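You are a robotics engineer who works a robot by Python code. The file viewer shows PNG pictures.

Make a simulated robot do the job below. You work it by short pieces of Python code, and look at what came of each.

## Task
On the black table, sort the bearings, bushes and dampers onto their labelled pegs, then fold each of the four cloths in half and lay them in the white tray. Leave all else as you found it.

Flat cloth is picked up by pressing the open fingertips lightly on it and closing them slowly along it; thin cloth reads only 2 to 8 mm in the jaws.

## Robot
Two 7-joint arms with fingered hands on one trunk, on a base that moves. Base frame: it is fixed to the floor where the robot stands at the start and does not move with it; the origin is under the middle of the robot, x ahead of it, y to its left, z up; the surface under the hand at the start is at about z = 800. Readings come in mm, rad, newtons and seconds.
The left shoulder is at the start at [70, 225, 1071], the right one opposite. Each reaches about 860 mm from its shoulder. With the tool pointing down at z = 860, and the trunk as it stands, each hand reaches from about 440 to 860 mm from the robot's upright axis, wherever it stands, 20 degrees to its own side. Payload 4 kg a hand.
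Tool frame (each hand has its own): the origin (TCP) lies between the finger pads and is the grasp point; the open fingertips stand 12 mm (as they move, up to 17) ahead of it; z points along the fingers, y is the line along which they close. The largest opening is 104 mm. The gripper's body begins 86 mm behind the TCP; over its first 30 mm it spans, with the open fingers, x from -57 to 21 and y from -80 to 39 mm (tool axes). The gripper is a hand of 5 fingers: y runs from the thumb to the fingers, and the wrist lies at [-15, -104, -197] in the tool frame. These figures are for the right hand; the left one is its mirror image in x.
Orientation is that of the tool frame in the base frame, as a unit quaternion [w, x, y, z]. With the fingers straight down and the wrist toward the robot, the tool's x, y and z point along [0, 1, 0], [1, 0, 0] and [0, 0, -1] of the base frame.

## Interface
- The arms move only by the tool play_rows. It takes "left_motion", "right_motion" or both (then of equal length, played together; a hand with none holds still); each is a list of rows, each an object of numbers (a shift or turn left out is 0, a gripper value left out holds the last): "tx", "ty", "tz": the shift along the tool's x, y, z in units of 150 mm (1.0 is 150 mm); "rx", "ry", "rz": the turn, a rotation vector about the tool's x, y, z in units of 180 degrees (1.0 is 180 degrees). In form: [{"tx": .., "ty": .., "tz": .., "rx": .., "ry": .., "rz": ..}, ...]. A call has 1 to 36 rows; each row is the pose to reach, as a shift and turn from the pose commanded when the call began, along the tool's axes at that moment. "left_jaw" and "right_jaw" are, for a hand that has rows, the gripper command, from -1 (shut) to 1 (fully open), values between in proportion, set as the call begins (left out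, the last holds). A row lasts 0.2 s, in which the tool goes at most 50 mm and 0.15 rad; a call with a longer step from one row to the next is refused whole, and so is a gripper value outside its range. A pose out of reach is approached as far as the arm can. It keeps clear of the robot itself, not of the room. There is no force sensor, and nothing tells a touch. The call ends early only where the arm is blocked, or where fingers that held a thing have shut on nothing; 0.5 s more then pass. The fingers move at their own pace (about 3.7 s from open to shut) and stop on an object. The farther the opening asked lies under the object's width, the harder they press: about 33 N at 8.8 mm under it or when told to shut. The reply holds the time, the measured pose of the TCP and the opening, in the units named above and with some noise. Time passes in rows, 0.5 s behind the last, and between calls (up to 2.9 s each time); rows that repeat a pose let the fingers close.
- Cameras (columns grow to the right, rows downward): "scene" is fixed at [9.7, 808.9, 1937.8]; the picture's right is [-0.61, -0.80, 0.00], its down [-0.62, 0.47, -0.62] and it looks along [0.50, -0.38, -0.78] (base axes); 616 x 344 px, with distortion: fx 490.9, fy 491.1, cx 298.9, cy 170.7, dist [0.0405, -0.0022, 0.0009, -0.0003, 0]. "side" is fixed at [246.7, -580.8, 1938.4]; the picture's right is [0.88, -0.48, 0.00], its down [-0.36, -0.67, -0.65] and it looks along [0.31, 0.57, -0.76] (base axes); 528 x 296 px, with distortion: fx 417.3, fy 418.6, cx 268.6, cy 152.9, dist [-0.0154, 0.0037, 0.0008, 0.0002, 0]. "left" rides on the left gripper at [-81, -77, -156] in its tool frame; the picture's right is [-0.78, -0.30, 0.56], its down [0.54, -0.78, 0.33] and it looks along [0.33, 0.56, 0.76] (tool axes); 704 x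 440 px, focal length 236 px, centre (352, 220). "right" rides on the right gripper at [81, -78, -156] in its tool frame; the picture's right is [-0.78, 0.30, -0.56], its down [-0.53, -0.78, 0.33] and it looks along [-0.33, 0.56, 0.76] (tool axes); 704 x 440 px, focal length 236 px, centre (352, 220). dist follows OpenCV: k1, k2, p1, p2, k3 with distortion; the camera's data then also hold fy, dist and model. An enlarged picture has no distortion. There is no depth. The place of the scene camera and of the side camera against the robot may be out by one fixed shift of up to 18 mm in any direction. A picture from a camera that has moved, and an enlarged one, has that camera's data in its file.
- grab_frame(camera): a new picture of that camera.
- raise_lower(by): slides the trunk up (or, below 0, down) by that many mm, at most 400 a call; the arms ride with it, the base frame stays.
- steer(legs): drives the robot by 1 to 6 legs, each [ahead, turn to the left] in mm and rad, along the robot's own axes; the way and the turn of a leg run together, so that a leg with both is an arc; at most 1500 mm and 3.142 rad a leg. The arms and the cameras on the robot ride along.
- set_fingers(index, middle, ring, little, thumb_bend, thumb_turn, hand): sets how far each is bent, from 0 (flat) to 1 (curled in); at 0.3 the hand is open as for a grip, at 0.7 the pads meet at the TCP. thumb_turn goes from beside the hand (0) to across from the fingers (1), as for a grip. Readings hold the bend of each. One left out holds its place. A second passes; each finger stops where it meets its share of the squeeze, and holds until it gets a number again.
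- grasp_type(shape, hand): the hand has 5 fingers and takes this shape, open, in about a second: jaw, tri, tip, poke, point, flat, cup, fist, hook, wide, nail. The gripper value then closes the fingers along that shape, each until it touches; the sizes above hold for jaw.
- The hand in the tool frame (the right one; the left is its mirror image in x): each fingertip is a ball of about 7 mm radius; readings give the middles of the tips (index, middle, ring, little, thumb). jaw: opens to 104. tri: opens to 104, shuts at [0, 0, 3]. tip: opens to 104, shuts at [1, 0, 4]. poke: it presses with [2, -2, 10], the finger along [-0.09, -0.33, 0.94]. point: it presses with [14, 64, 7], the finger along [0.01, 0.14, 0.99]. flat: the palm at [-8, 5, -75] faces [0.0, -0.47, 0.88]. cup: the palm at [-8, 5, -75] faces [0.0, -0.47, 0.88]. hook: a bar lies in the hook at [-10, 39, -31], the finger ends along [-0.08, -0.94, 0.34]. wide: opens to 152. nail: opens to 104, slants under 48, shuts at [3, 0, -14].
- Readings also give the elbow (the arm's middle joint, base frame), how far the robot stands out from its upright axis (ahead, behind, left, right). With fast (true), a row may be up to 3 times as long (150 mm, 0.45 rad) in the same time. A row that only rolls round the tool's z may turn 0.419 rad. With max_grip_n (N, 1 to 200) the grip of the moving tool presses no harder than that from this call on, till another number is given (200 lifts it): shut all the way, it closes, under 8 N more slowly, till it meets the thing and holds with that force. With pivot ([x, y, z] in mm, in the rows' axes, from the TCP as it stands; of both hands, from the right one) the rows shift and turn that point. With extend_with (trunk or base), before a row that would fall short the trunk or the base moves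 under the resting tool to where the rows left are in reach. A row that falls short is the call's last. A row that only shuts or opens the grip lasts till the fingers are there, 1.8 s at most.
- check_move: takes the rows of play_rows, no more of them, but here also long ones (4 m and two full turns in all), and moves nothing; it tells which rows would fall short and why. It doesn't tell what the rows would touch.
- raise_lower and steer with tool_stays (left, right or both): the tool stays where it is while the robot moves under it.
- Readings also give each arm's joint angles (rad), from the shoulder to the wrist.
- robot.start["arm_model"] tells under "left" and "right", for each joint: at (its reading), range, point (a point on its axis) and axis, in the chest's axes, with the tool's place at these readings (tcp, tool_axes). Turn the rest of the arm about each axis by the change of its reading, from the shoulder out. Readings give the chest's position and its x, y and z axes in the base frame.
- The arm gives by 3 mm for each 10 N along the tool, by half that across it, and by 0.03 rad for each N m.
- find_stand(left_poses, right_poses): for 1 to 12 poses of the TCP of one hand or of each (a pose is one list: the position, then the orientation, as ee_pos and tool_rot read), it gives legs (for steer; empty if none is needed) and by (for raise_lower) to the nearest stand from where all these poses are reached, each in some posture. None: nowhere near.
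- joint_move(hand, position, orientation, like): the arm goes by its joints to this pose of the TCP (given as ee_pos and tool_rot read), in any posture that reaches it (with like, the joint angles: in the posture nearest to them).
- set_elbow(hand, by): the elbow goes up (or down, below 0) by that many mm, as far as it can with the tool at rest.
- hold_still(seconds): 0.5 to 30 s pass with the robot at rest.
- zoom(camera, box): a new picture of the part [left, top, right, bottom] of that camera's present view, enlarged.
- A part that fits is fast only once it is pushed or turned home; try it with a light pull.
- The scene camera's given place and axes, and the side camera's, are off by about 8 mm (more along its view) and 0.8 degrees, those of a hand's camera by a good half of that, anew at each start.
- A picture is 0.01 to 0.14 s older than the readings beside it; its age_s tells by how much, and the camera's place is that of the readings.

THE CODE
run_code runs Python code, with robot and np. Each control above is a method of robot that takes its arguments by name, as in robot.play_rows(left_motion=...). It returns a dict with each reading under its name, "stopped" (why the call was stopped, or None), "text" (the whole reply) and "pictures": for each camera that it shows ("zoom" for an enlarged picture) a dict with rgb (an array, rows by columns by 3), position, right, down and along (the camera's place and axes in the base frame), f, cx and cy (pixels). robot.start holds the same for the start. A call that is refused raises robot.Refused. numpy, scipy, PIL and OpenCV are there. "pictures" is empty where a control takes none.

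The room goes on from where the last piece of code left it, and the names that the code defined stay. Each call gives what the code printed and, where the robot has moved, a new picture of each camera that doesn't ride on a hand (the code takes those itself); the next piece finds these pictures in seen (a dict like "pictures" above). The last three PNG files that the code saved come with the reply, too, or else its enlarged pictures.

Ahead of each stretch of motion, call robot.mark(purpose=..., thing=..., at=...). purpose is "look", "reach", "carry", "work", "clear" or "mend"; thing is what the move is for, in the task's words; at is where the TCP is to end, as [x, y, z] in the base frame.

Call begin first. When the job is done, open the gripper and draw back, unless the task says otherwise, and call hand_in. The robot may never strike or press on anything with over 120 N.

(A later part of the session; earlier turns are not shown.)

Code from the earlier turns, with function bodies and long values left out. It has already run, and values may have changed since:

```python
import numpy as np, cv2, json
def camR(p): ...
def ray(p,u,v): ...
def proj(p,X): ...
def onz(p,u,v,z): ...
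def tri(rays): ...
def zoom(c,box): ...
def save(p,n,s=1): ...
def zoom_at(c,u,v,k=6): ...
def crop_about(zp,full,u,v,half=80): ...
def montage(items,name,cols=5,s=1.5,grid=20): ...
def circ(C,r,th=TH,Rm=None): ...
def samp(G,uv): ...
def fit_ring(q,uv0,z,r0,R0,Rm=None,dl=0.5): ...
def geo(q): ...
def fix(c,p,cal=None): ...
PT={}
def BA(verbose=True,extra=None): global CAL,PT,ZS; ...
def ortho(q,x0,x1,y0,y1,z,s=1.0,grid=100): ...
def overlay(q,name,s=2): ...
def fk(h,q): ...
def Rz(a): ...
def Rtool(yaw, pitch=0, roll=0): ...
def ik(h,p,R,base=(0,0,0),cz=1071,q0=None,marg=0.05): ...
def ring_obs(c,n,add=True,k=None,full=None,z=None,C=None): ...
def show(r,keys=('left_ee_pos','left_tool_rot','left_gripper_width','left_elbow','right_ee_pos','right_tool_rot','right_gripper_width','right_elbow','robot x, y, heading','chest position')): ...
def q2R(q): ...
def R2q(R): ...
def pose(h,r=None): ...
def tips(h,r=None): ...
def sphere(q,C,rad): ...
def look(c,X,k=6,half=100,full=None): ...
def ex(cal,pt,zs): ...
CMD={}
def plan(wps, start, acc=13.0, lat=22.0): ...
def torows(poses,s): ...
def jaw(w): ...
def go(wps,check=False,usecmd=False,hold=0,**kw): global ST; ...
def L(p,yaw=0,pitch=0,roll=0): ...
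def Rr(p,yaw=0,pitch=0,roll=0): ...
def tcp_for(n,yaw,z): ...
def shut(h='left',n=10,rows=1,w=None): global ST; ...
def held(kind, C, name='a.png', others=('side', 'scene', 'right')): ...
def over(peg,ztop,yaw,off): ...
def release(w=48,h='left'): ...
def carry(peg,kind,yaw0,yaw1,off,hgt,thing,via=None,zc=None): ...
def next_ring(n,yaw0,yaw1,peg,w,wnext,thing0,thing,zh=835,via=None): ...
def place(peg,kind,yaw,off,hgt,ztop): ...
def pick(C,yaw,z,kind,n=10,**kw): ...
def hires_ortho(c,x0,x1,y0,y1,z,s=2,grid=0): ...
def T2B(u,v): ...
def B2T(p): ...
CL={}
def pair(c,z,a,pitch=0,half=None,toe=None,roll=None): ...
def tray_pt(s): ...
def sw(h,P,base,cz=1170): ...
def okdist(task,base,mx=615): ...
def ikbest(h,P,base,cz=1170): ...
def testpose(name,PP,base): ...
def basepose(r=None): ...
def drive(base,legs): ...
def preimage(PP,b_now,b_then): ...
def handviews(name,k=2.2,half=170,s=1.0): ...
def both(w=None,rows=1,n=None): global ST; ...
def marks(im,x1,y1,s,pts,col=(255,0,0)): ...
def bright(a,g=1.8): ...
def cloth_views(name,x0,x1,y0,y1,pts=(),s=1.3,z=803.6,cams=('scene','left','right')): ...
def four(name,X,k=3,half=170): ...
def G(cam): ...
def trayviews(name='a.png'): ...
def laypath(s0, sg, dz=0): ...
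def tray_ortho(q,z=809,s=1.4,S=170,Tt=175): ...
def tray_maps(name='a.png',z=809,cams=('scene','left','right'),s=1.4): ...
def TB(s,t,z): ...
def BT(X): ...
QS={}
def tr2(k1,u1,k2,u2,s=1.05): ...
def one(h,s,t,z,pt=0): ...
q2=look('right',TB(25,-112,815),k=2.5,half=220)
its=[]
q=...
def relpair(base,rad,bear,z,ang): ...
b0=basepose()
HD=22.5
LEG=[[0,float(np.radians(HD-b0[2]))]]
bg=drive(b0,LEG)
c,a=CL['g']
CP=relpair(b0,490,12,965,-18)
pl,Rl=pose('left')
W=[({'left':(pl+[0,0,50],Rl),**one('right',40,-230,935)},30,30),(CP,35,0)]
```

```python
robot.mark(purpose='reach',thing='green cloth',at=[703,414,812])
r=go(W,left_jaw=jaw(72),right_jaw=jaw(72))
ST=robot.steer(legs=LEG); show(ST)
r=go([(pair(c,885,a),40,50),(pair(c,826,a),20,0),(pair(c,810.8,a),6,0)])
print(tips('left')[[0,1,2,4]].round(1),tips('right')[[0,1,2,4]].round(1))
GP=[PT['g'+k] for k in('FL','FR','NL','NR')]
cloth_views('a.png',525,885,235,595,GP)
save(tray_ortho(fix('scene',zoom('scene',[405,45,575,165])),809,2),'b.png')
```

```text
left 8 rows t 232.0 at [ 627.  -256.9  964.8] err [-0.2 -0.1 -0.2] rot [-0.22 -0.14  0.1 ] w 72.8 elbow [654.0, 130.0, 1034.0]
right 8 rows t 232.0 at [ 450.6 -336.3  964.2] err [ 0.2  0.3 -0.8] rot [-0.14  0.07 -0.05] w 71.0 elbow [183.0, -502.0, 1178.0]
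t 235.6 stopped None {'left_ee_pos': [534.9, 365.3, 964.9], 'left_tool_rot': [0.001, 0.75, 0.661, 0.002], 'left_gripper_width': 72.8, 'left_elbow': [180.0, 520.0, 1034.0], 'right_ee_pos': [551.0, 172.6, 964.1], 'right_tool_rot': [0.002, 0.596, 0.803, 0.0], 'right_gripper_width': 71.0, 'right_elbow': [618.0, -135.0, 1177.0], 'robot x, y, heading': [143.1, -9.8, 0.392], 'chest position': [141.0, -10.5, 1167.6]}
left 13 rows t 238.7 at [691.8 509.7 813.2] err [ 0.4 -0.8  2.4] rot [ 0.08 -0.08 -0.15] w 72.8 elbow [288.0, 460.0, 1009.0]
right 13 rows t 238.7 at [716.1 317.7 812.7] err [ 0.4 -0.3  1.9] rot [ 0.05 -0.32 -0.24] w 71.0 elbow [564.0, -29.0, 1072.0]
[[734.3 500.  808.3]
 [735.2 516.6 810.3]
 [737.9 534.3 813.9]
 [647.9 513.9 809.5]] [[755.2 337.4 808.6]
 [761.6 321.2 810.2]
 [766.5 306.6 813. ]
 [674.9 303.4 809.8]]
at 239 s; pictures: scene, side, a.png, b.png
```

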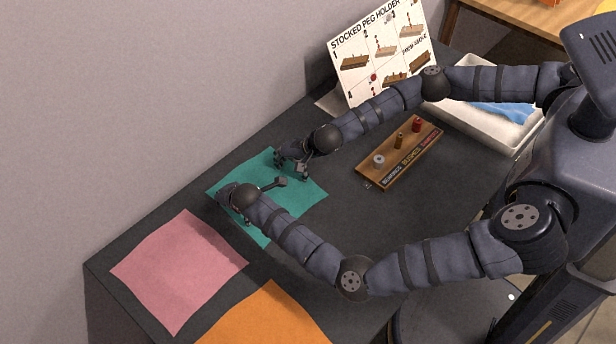

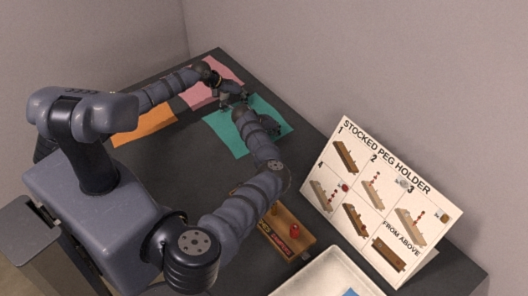

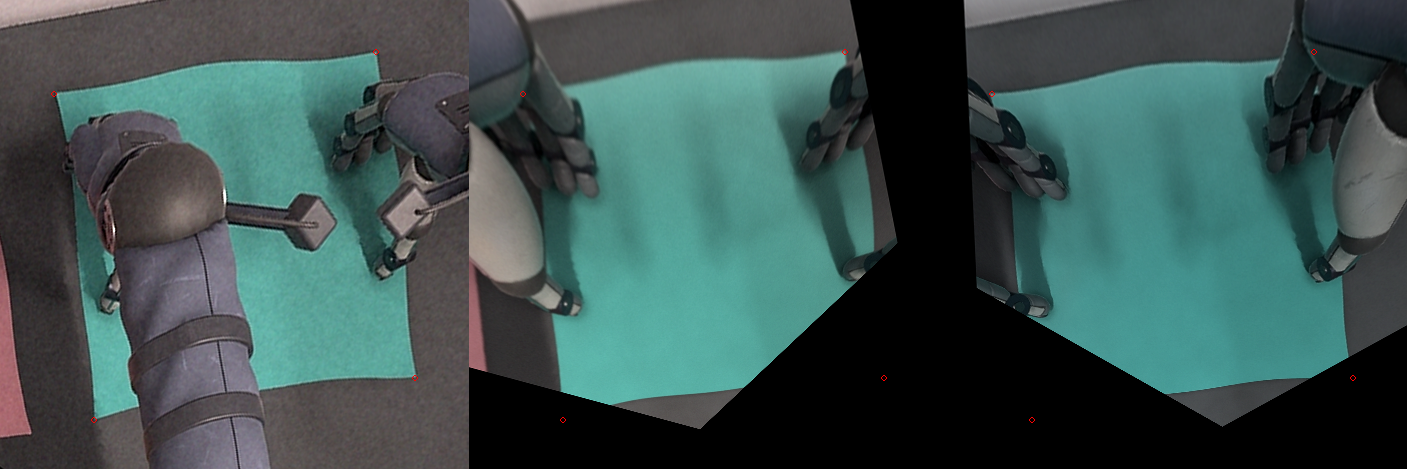

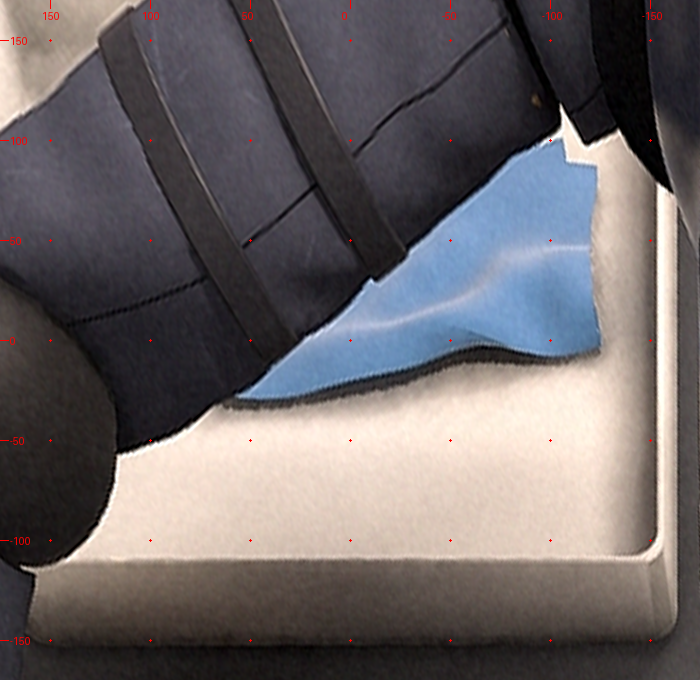

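```python
robot.mark(purpose='work',thing='green cloth',at=[703,414,812])
r=both(50,rows=1)
print(r['left_fingertips'],r['right_fingertips'])
cloth_views('a.png',525,885,235,595,GP)
save(robot.grab_frame(camera='left')['pictures']['left'],'b.png',1.2)
```

```text
t 240.2 None [(26.0, [692.6, 509.1, 813.1]), (32.2, [716.6, 318.3, 812.0])]
[[-5.4, 16.7, 2.5], [11.3, 21.8, 2.8], [28.3, 16.3, 0.6], [42.4, 18.2, -11.4], [-0.2, -17.4, 2.6]] [[5.9, 19.1, 3.5], [-10.7, 24.1, 3.6], [-27.0, 22.3, 0.5], [-43.7, 24.1, -12.1], [1.1, -11.6, 0.3]]
at 241 s; pictures: scene, side, a.png, b.png
```

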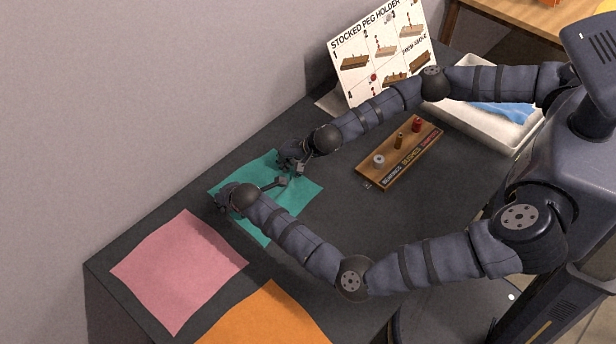

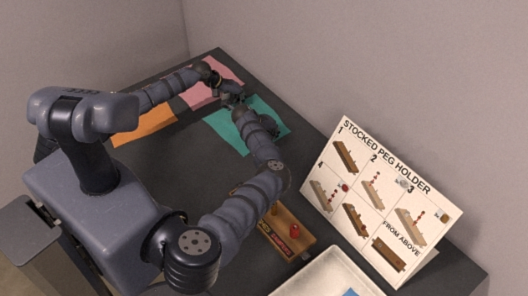

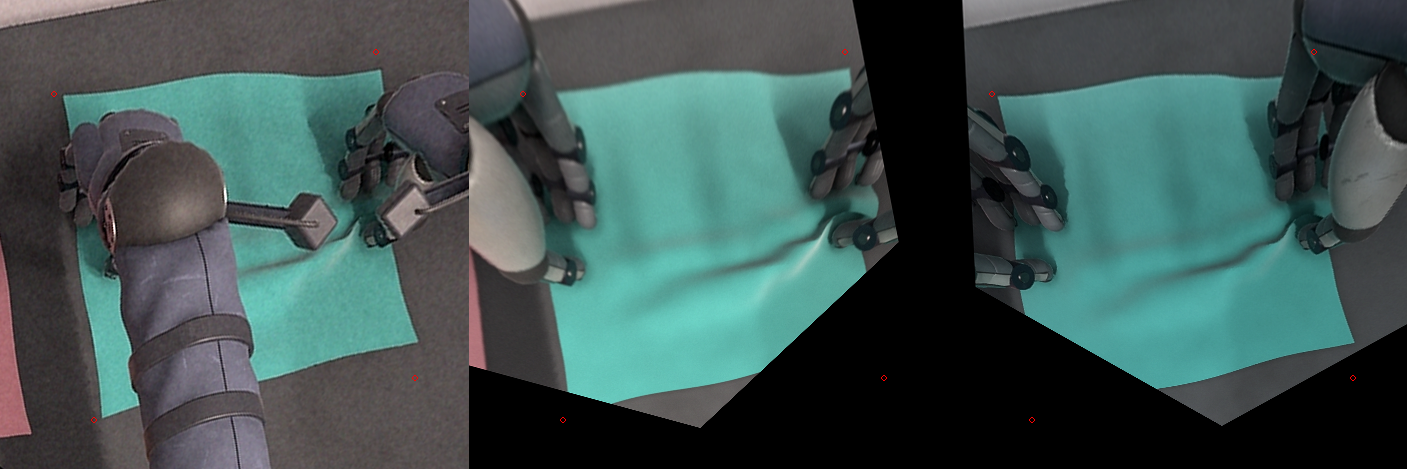

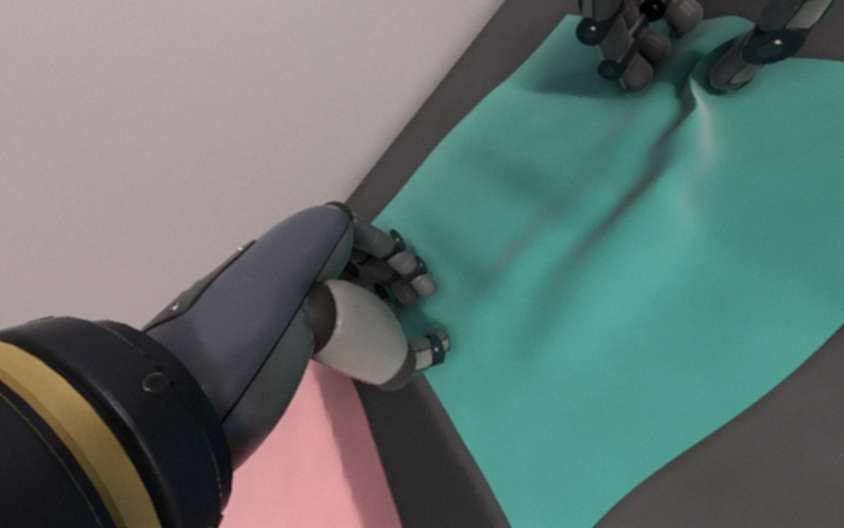

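```python
robot.mark(purpose='mend',thing='green cloth',at=[691,510,811])
P1=pair(c,822,a); P0=pair(c,811.3,a); pr=CMD['right']
r=go([({'left':P1['left'],'right':(pr[0]+[0,0,0.8],pr[1])},6,0)],usecmd=True)
ST=r=robot.play_rows(left_motion=[{}]*6,right_motion=[{}]*6,left_jaw=1.0,right_jaw=-1.0); print(r['stopped'],r['left_gripper_width'],r['right_gripper_width'],r['left_fingertips'])
r=go([({'left':pair(c,810.2,a)['left']},5,0)])
print(tips('left')[[0,1,2,4]].round(1),r['left_fingertips'],r['right_fingertips'])
cloth_views('a.png',525,885,235,595,GP)
save(robot.grab_frame(camera='left')['pictures']['left'],'b.png',1.2)
save(robot.grab_frame(camera='right')['pictures']['right'],'c.png',1.2)
```

```text
left 3 rows t 241.9 at [691.4 510.4 821.7] err [ 0.  -0.1 -0.3] rot [ 0.01  0.16 -0.15] w 43.4 elbow [287.0, 462.0, 1012.0]
right 3 rows t 241.9 at [716.9 318.  812.9] err [ 1.2 -0.   1.3] rot [ 0.05 -0.32 -0.24] w 27.0 elbow [565.0, -29.0, 1073.0]
None 97.3 6.8 [[-6.5, 58.7, 2.4], [10.3, 58.9, 4.1], [28.2, 60.5, -0.1], [43.1, 56.9, -19.3], [-0.7, -59.2, 1.0]]
left 3 rows t 246.0 at [691.5 510.2 812.7] err [ 0.1 -0.3  2.5] rot [ 0.07 -0.25  0.33] w 97.3 elbow [287.0, 459.0, 1008.0]
[[749.5 499.2 810.5]
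 [751.  515.9 808.9]
 [754.  533.6 813.1]
 [632.4 514.1 811.5]] [[-6.5, 58.7, 2.4], [10.3, 58.9, 4.1], [28.2, 60.5, -0.1], [43.1, 56.9, -19.3], [-0.7, -59.2, 1.0]] [[3.8, 10.3, 4.4], [-10.7, 9.8, 3.8], [-27.0, 4.3, 0.6], [-43.0, 4.9, -12.2], [1.2, -5.0, 0.7]]
at 250 s; pictures: scene, side, a.png, b.png, c.png
```

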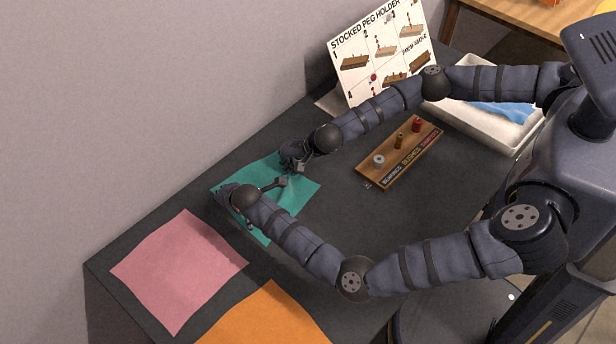

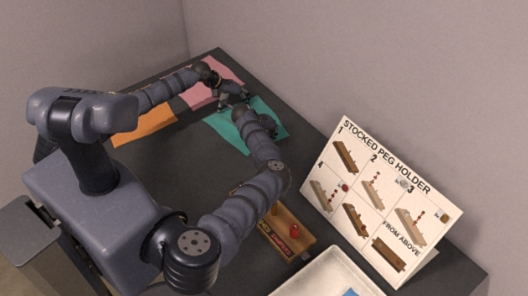

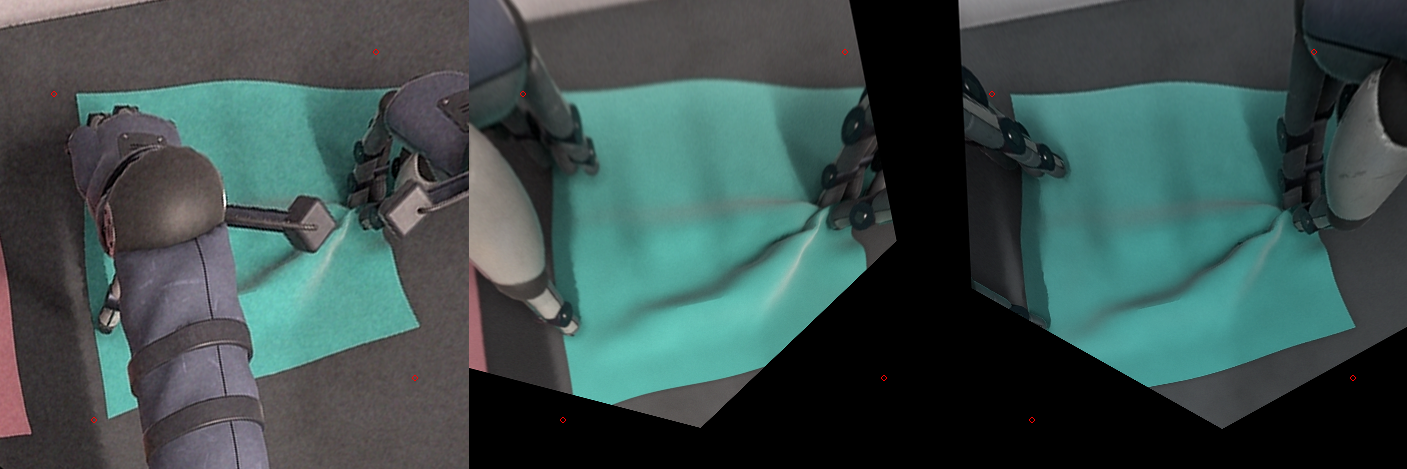

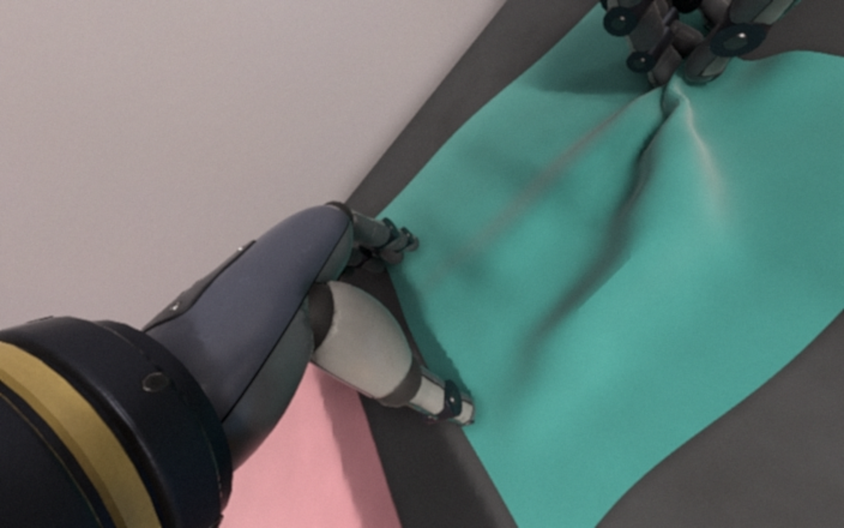

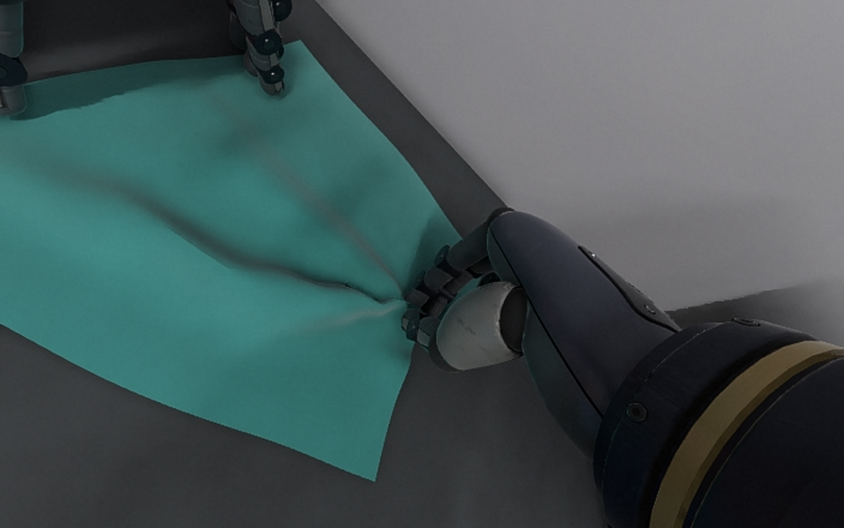

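```python
robot.mark(purpose='work',thing='green cloth',at=[691,510,811])
g=pair(c,810.2,a,0.6,half=95)['left']
r=go([({'left':g},2,0)],usecmd=True,left_jaw=jaw(76),hold=3)
print(r['left_fingertips'])
cloth_views('a.png',525,885,235,595,GP)
save(robot.grab_frame(camera='left')['pictures']['left'],'b.png',1.2)
save(robot.grab_frame(camera='right')['pictures']['right'],'c.png',1.2)
```

```text
left 5 rows t 252.0 at [692.7 508.3 813.2] err [ 1.1 -0.2  3. ] rot [ 0.05 -0.22  0.33] w 44.6 elbow [285.0, 460.0, 1007.0]
[[-6.1, 29.9, 4.0], [11.5, 34.8, 3.4], [28.3, 32.7, 0.2], [42.5, 34.4, -11.9], [-0.6, -19.7, 1.6]]
at 252 s; pictures: scene, side, a.png, b.png, c.png
```

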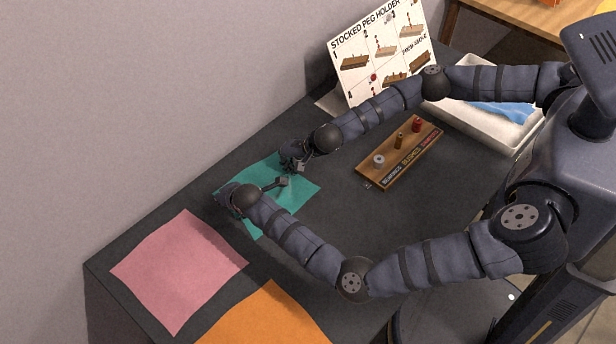

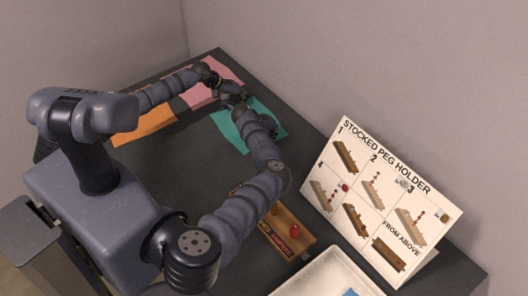

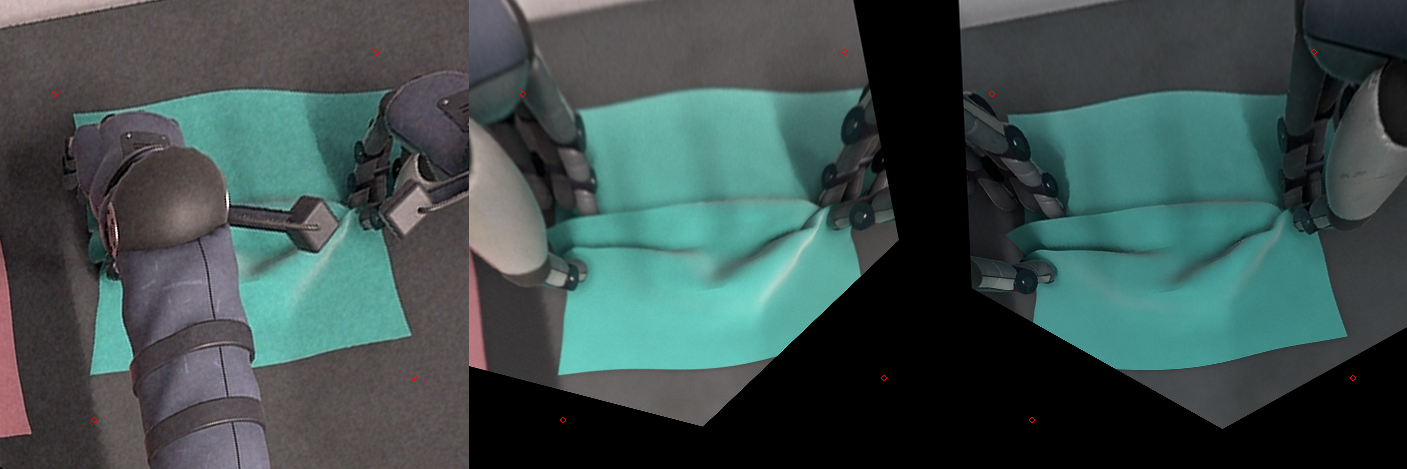

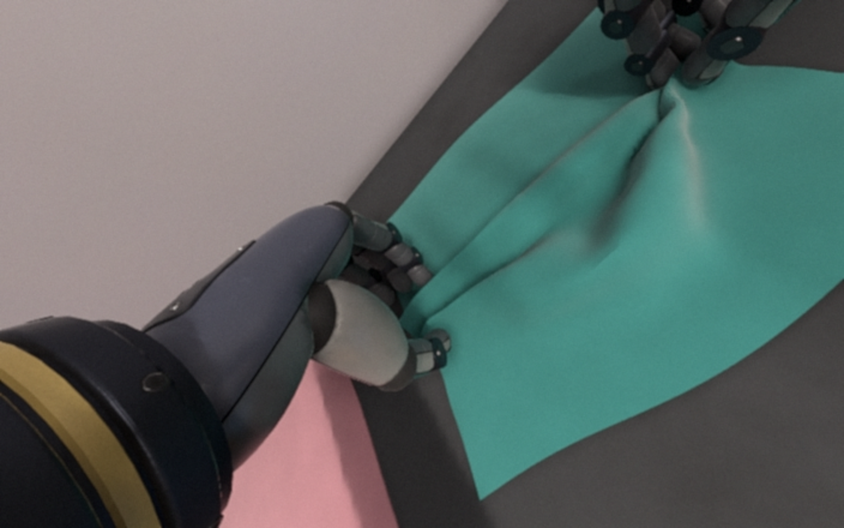

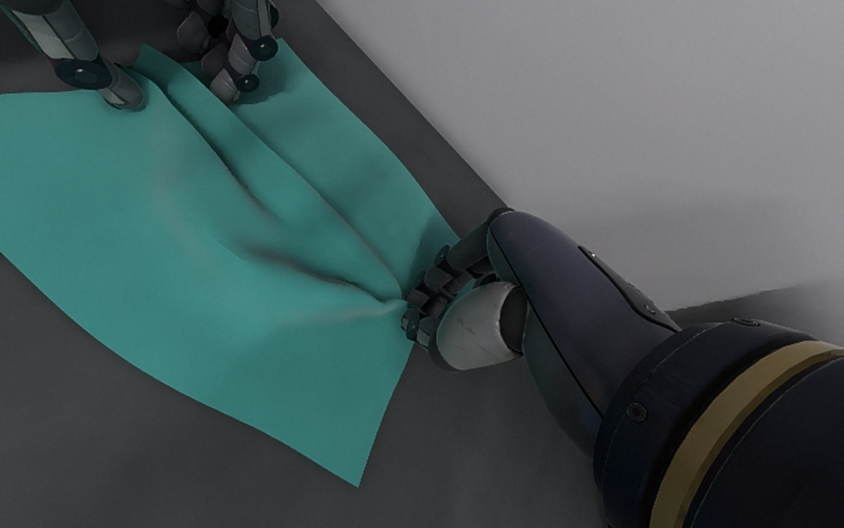

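```python
cloth_views('a.png',525,885,235,595,GP)
p,R=pose('left')
q=look('left',p,k=2.5,half=220); q2=look('right',p+[0,-15,-10],k=2.0,half=220); montage([('l',q),('r',q2)],'b.png',cols=2,s=1.5)
```

```text
at 252 s; pictures: a.png, b.png
```

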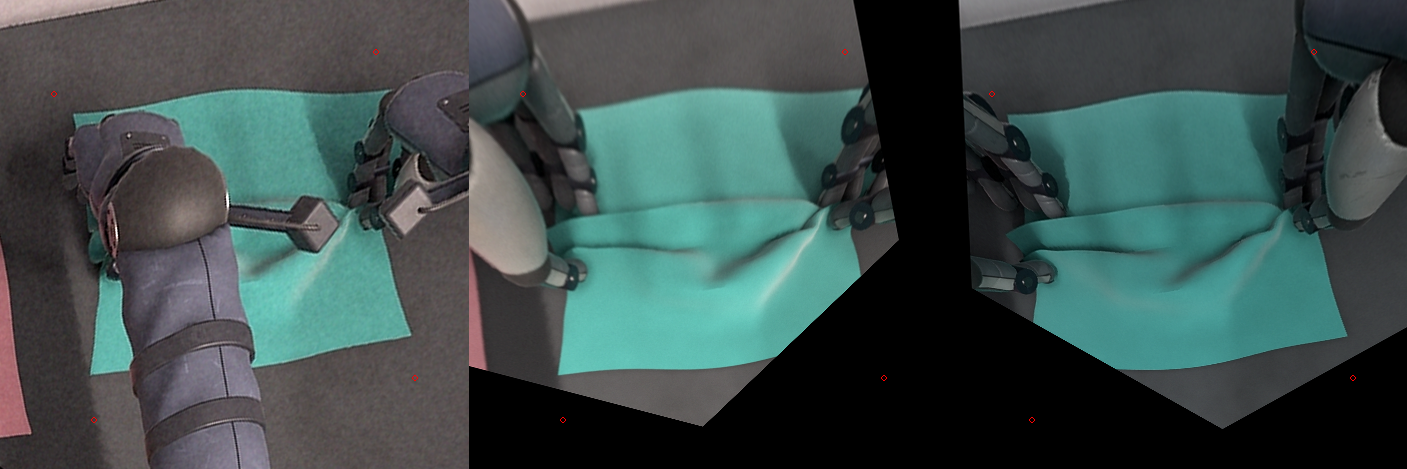

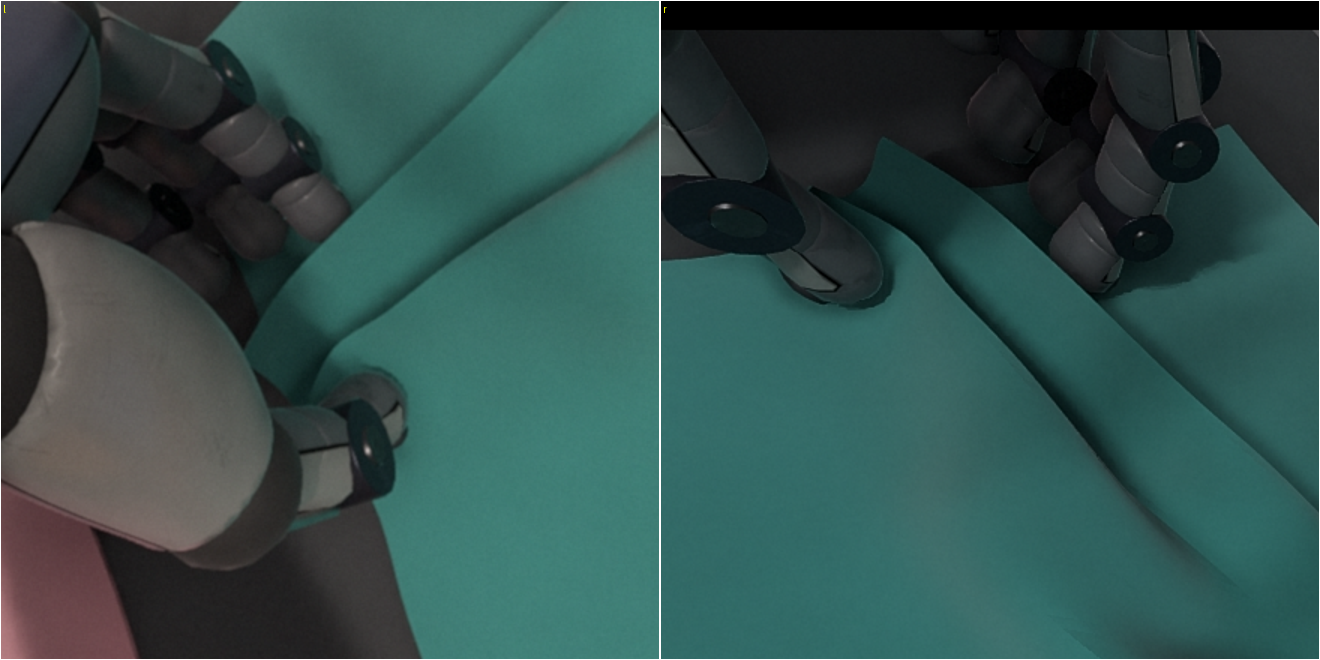

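```python
QL,QR=fix('left',q),fix('right',q2)
def crest(ptsL,polyR,s=1.5,off=660):
    polyR=np.array(polyR,float); polyR[:,0]-=off
    t=np.linspace(0,len(polyR)-1,300); PR=np.c_[np.interp(t,np.arange(len(polyR)),polyR[:,0]),np.interp(t,np.arange(len(polyR)),polyR[:,1])]
    for u in ptsL:
        rl=ray(QL,*(np.array(u)/s)); res=[tri([rl,ray(QR,*(v/s))]) for v in PR]
        i=int(np.argmin([e[0] for X,e in res])); print(u,res[i][0].round(1),np.round(res[i][1],1),i)
crest([(265,318),(300,262),(350,215),(400,165),(480,85)],[(882,138),(970,188),(1040,245),(1100,300),(1200,395),(1319,510)])
crest([(318,365),(335,342),(380,315),(420,285),(500,228),(580,180)],[(812,188),(870,212),(920,243),(945,280),(1000,338),(1100,460),(1150,510)])
# the same crests for a few heights
for nm,u in(('main',(325,238)),('small',(360,328))): print(nm,[onz(QL,u[0]/1.5,u[1]/1.5,z).round(0) for z in(812,818,824)])
for nm,u in(('main',(1000,212)),('small',(935,262))): print(nm,[onz(QR,(u[0]-660)/1.5,u[1]/1.5,z).round(0) for z in(812,818,824)])
print(tips('left').round(1))
```

```text
(265, 318) [701.  518.3 819.3] [0. 0.] 38
(300, 262) [719.2 514.3 800.5] [0.3 0.3] 119
(350, 215) [723.6 498.9 797.3] [0. 0.] 180
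(400, 165) [718.5 479.1 807.9] [0. 0.] 204
(480, 85) [658.9 444.5 894.2] [0. 0.] 36
(318, 365) [699.9 525.8 790.4] [0. 0.] 109
(335, 342) [690.4 509.1 811.6] [0.2 0.2] 100
(380, 315) [668.6 481.7 850.6] [0. 0.] 42
(420, 285) [686.  484.5 818.4] [0. 0.] 183
(500, 228) [683.4 464.6 823. ] [0. 0.] 219
(580, 180) [687.4 449.2 812.1] [0. 0.] 259
main [array([713., 501., 812.]), array([709., 498., 818.]), array([704., 496., 824.])]
small [array([690., 502., 812.]), array([686., 500., 818.]), array([683., 497., 824.])]
main [array([710., 514., 812.]), array([706., 508., 818.]), array([703., 503., 824.])]
small [array([690., 504., 812.]), array([687., 499., 818.]), array([684., 494., 824.])]
[[722.1 499.9 809.6]
 [728.3 517.1 810.3]
 [727.5 534.  813.6]
 [730.1 548.  825.7]
 [673.  509.2 811.3]]
at 252 s; pictures: none, as the robot has not moved
```

```python
p,R=pose('left'); Rg=pair(c,812,a)['left'][1]
r=go([({'left':(np.array([697,508,835.]),Rg)},12,6),({'left':(np.array([711.5,507,835.]),Rg)},6,5),({'left':(np.array([712,507,813.]),Rg)},6,0)],left_jaw=jaw(20))
print(tips('left').round(1))
p,R=pose('left')
q=look('left',p,k=2.5,half=220); q2=look('right',p+[0,-15,-10],k=2.0,half=220); montage([('l',q),('r',q2)],'b.png',cols=2,s=1.5)
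```

```text
STOPPED time_s: 253.8
left_ee_pos: [708.6, 507.0, 829.7]
left_tool_rot: [-0.001, 0.738, 0.675, -0.001]
left_gripper_width: 19.8
left_shape: jaw
left_bend: [0.62, 0.62, 0.62, 0.62, 0.62, 1.0]
left_fingertips: [[-5.4, 16.9, 4.1], [11.2, 16.9, 4.5], [28.5, 18.4, 0.0], [42.9, 20.0, -11.6], [0.3, -17.2, 2.8]]
left_joint angles: [1.009, 0.475, -0.745, 0.902, 1.059, -1.021, -0.346]
left_elbow: [306.0, 453.0, 1020.0]
right_ee_pos: [715.1, 317.8, 815.9]
right_tool_rot: [0.001, 0.579, 0.815, 0.003]
right_gripper_width: 4.3
right_shape: jaw
right_bend: [0.67, 0.68, 0.71, 0.71, 0.68, 1.0]
right_fingertips: [[3.8, 10.3, 4.4], [-10.5, 9.2, 4.2], [-27.3, 3.0, 1.7], [-43.0, 4.9, -12.2], [1.2, -5.0, 0.7]]
right_joint angles: [1.283, -0.066, -1.616, 0.963, 0.709, -1.152, 1.318]
right_elbow: [566.0, -31.0, 1073.0]
left joints allow a turn about the tool's z of: [0.524, -1.745]
trunk travel left (down, up): [-663.0, 277.0]
robot x, y, heading: [143.1, -9.8, 0.392]
stands out: [790.0, 270.0, 440.0, 310.0]
chest position: [140.6, -10.7, 1167.5]
chest axes: [[0.9221, 0.3869, 0.0003], [-0.3869, 0.9221, -0.0001], [-0.0003, 0.0, 1.0]]
stopped in row 5 (left hand): the held thing left the tool; the commanded pose is now the measured one
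left 8 rows t 253.8 at [708.6 507.  829.7] err [-3.4  0.  16.7] rot [ 0.01  0.16 -0.31] w 19.8 elbow [306.0, 453.0, 1020.0]
[[724.9 500.1 825.6]
 [726.4 516.7 825.2]
 [729.5 533.7 829.6]
 [732.4 547.9 841.2]
 [691.5 508.8 826.9]]
at 254 s; pictures: scene, side, b.png
```

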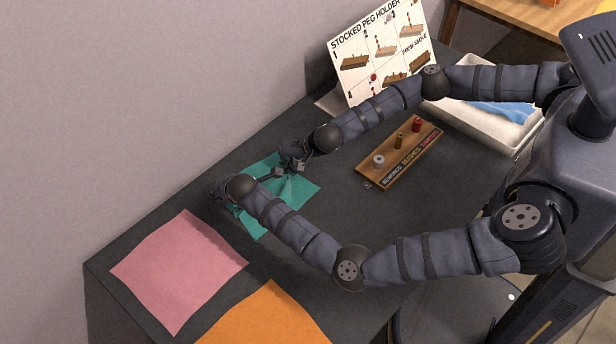

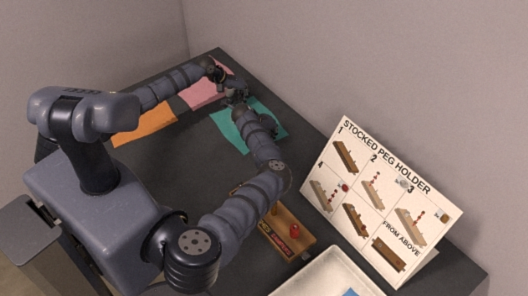

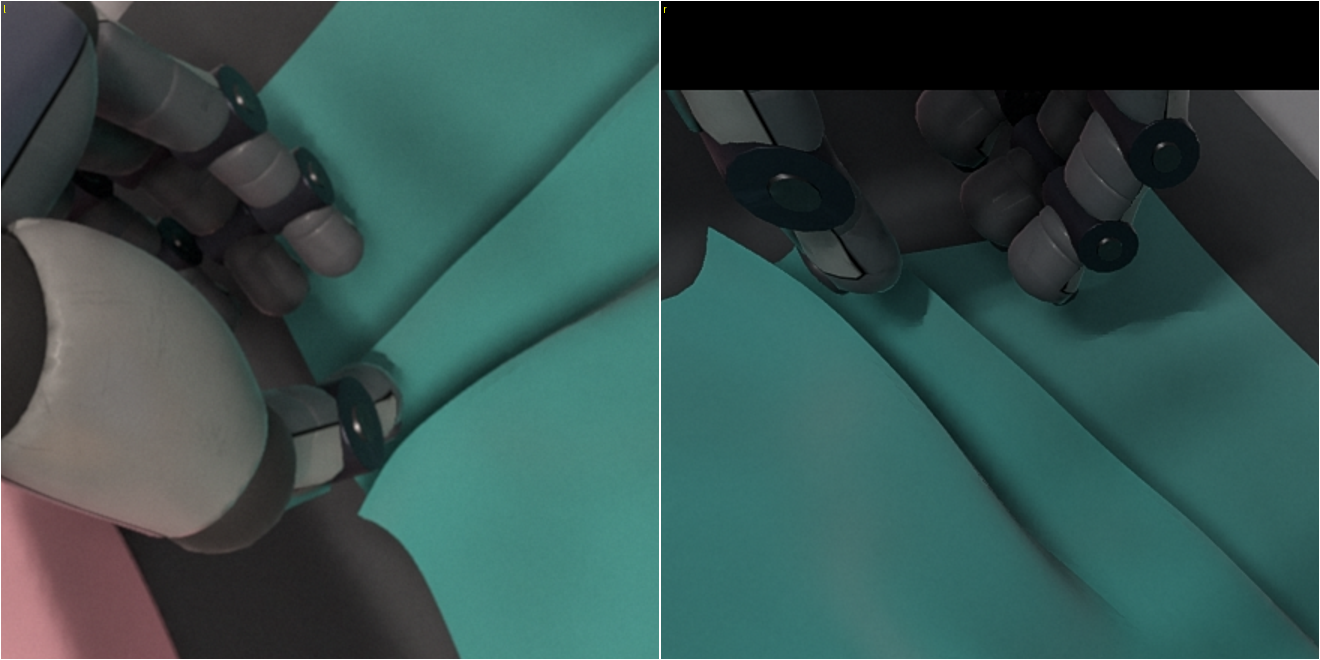

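```python
QL,QR=fix('left',q),fix('right',q2)
for nm,u in(('main',(385,335)),('main',(450,265)),('small',(420,420)),('small corner',(358,513))): print(nm,[onz(QL,u[0]/1.5,u[1]/1.5,z).round(0) for z in(812,818,824)])
for nm,u in(('main',(930,280)),('small',(840,310)),('small corner',(708,228))): print(nm,[onz(QR,(u[0]-660)/1.5,u[1]/1.5,z).round(0) for z in(812,818,824)])
print(tri([ray(QL,358/1.5,513/1.5),ray(QR,48/1.5,228/1.5)]))
cloth_views('a.png',525,885,235,595,GP)
```

```text
main [array([709., 503., 812.]), array([706., 501., 818.]), array([703., 499., 824.])]
main [array([713., 482., 812.]), array([710., 481., 818.]), array([707., 479., 824.])]
small [array([688., 505., 812.]), array([686., 503., 818.]), array([684., 500., 824.])]
small corner [array([679., 527., 812.]), array([678., 524., 818.]), array([676., 521., 824.])]
main [array([710., 513., 812.]), array([706., 507., 818.]), array([703., 502., 824.])]
small [array([689., 509., 812.]), array([686., 503., 818.]), array([683., 498., 824.])]
small corner [array([679., 530., 812.]), array([677., 524., 818.]), array([675., 518., 824.])]
(array([677.24991977, 523.75925458, 818.17188373]), [0.28308659587779444, 0.2830865958779523])
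at 254 s; pictures: a.png
```

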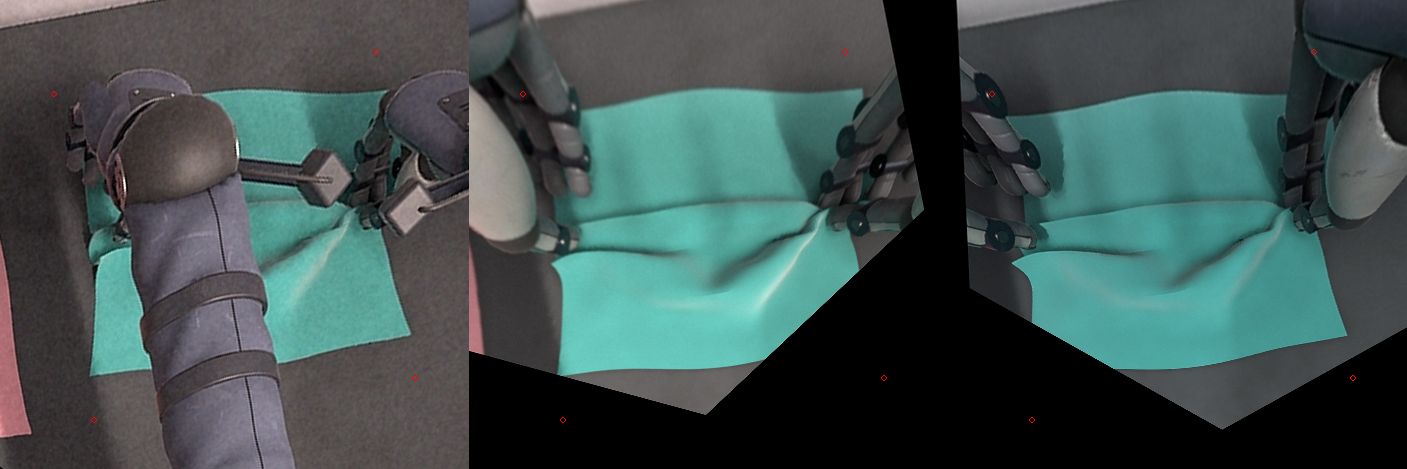

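```python
robot.mark(purpose='work',thing='green cloth',at=[710,505,813])
r=go([({'left':(np.array([710.3,505,812.8]),Rg)},6,0)])
p,R=pose('left')
q=look('left',p,k=2.5,half=220); q2=look('right',p+[0,-15,-10],k=2.0,half=220); montage([('l',q),('r',q2)],'a.png',cols=2,s=1.3)
r=shut(n=None,rows=3)
q=look('left',p,k=2.5,half=220); q2=look('right',p+[0,-15,-10],k=2.0,half=220); montage([('l',q),('r',q2)],'b.png',cols=2,s=1.3)
cloth_views('c.png',525,885,235,595,GP)
```

```text
left 4 rows t 255.4 at [710.4 505.  813.5] err [0.1 0.  0.7] rot [-0.    0.   -0.31] w 21.7 elbow [308.0, 447.0, 1015.0]
t 257.8 None w 0.0 [710.3, 503.8, 814.1] [[-4.2, 6.4, 4.2], [11.8, 8.6, 1.8], [27.1, 1.1, 0.4], [42.2, 2.8, -12.4], [0.1, -5.8, 3.4]]
at 258 s; pictures: scene, side, a.png, b.png, c.png
```

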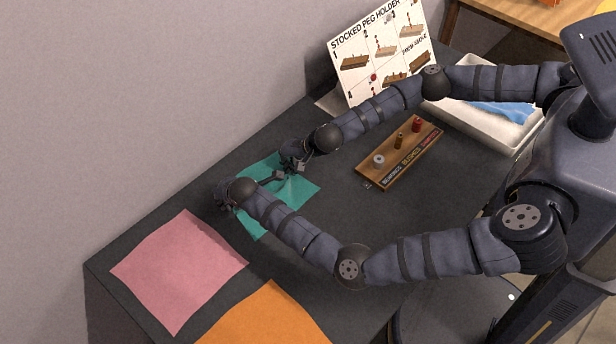

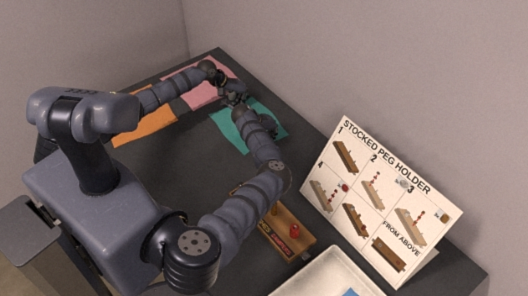

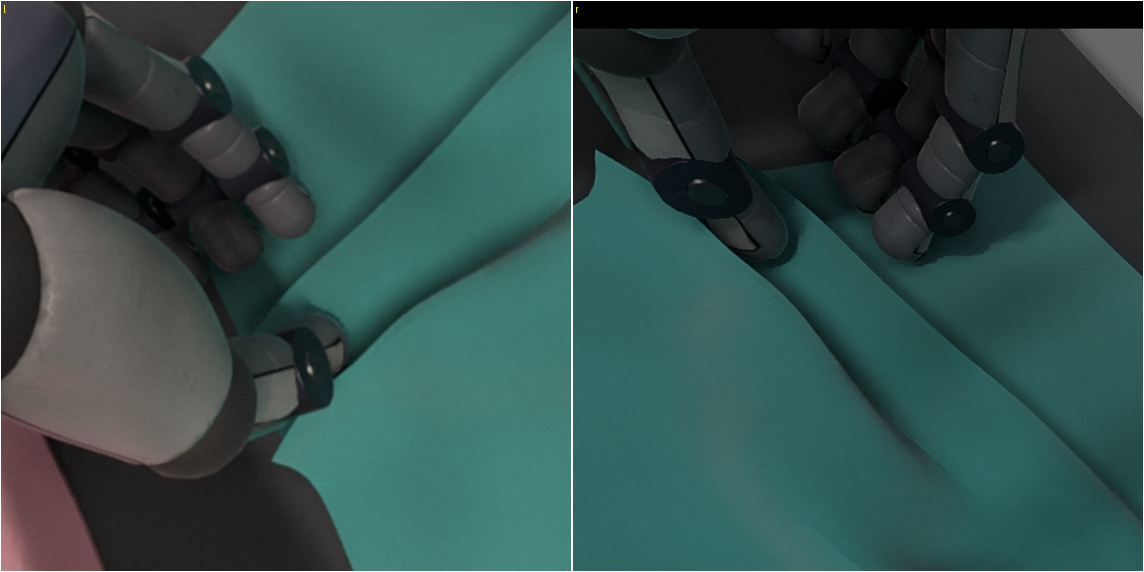

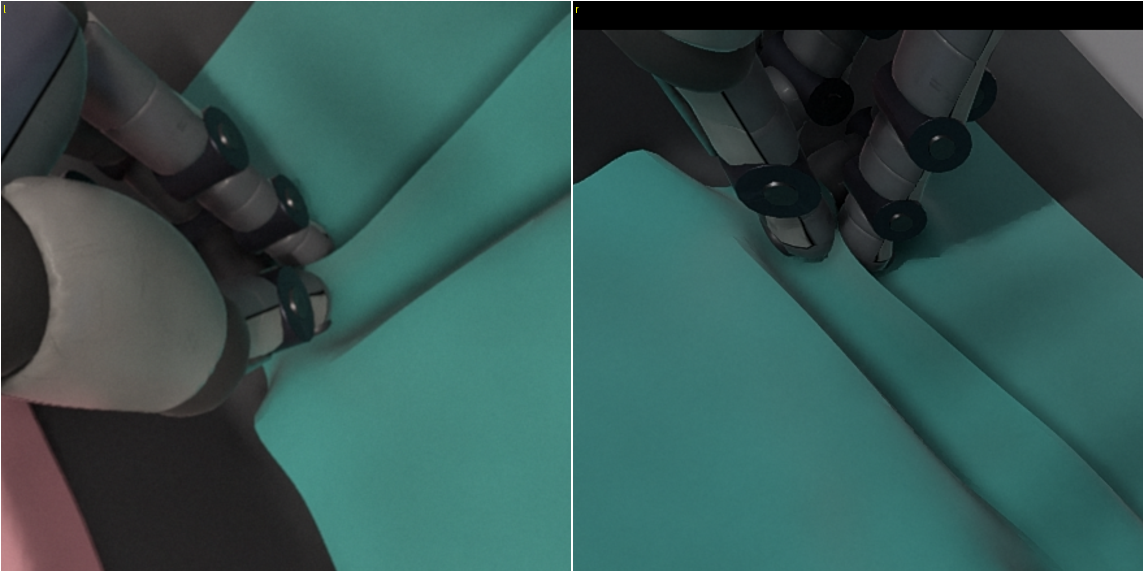

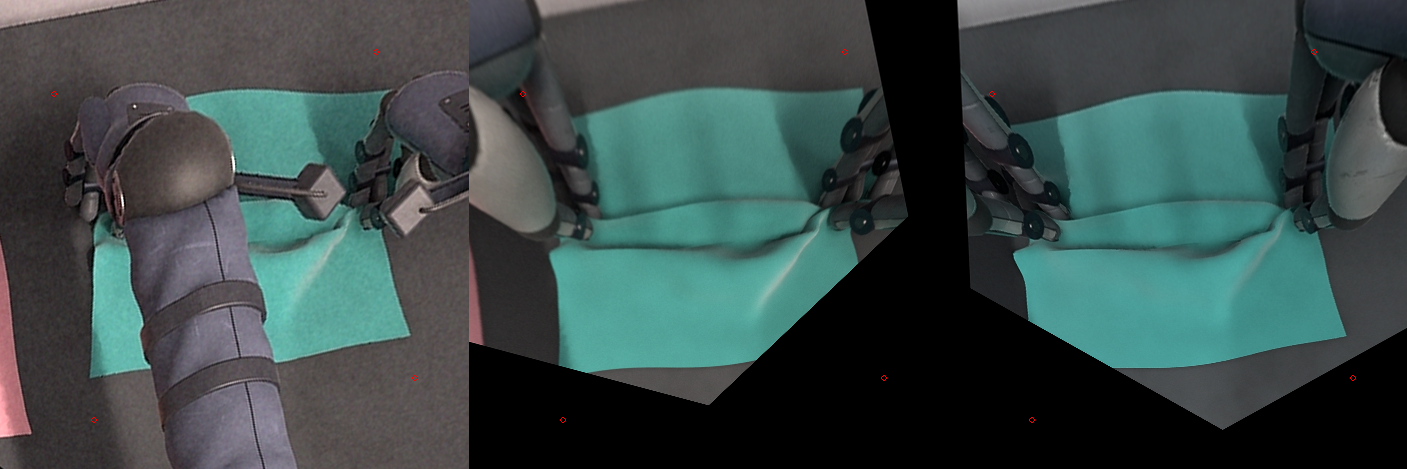

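```python
HALF=94.
cg=(pose('left')[0][:2]+pose('right')[0][:2])/2
robot.mark(purpose='work',thing='green cloth',at=[713,411,980])
r=go([(pair(cg,836,4),8,0),(pair(cg,900,6),20,30),(pair(cg-[25,20],985,6),25,0)])
print(r['left_fingertips'],r['right_fingertips'])
four('a.png',np.r_[cg-[25,20],920],k=3.5,half=145)
save(robot.grab_frame(camera='left')['pictures']['left'],'b.png',1.2)
save(robot.grab_frame(camera='right')['pictures']['right'],'c.png',1.2)
```

```text
left 12 rows t 261.2 at [678.4 485.1 984.3] err [ 0.6  1.  -0.7] rot [ 0.4  -0.1  -0.32] w 0.0 elbow [290.0, 487.0, 1063.0]
right 12 rows t 261.2 at [698.9 298.3 983.8] err [ 1.5  1.2 -1.2] rot [-0.16 -0.03 -0.34] w 0.0 elbow [594.0, -57.0, 1154.0]
[[-4.2, 6.4, 4.2], [11.8, 8.6, 1.8], [27.1, 1.1, 0.4], [42.2, 2.8, -12.4], [0.7, -5.9, 3.4]] [[2.7, 11.1, 5.0], [-10.9, 7.6, 5.0], [-27.0, 1.5, 0.5], [-42.9, 2.8, -11.3], [2.4, -3.6, 1.1]]
at 262 s; pictures: scene, side, a.png, b.png, c.png
```

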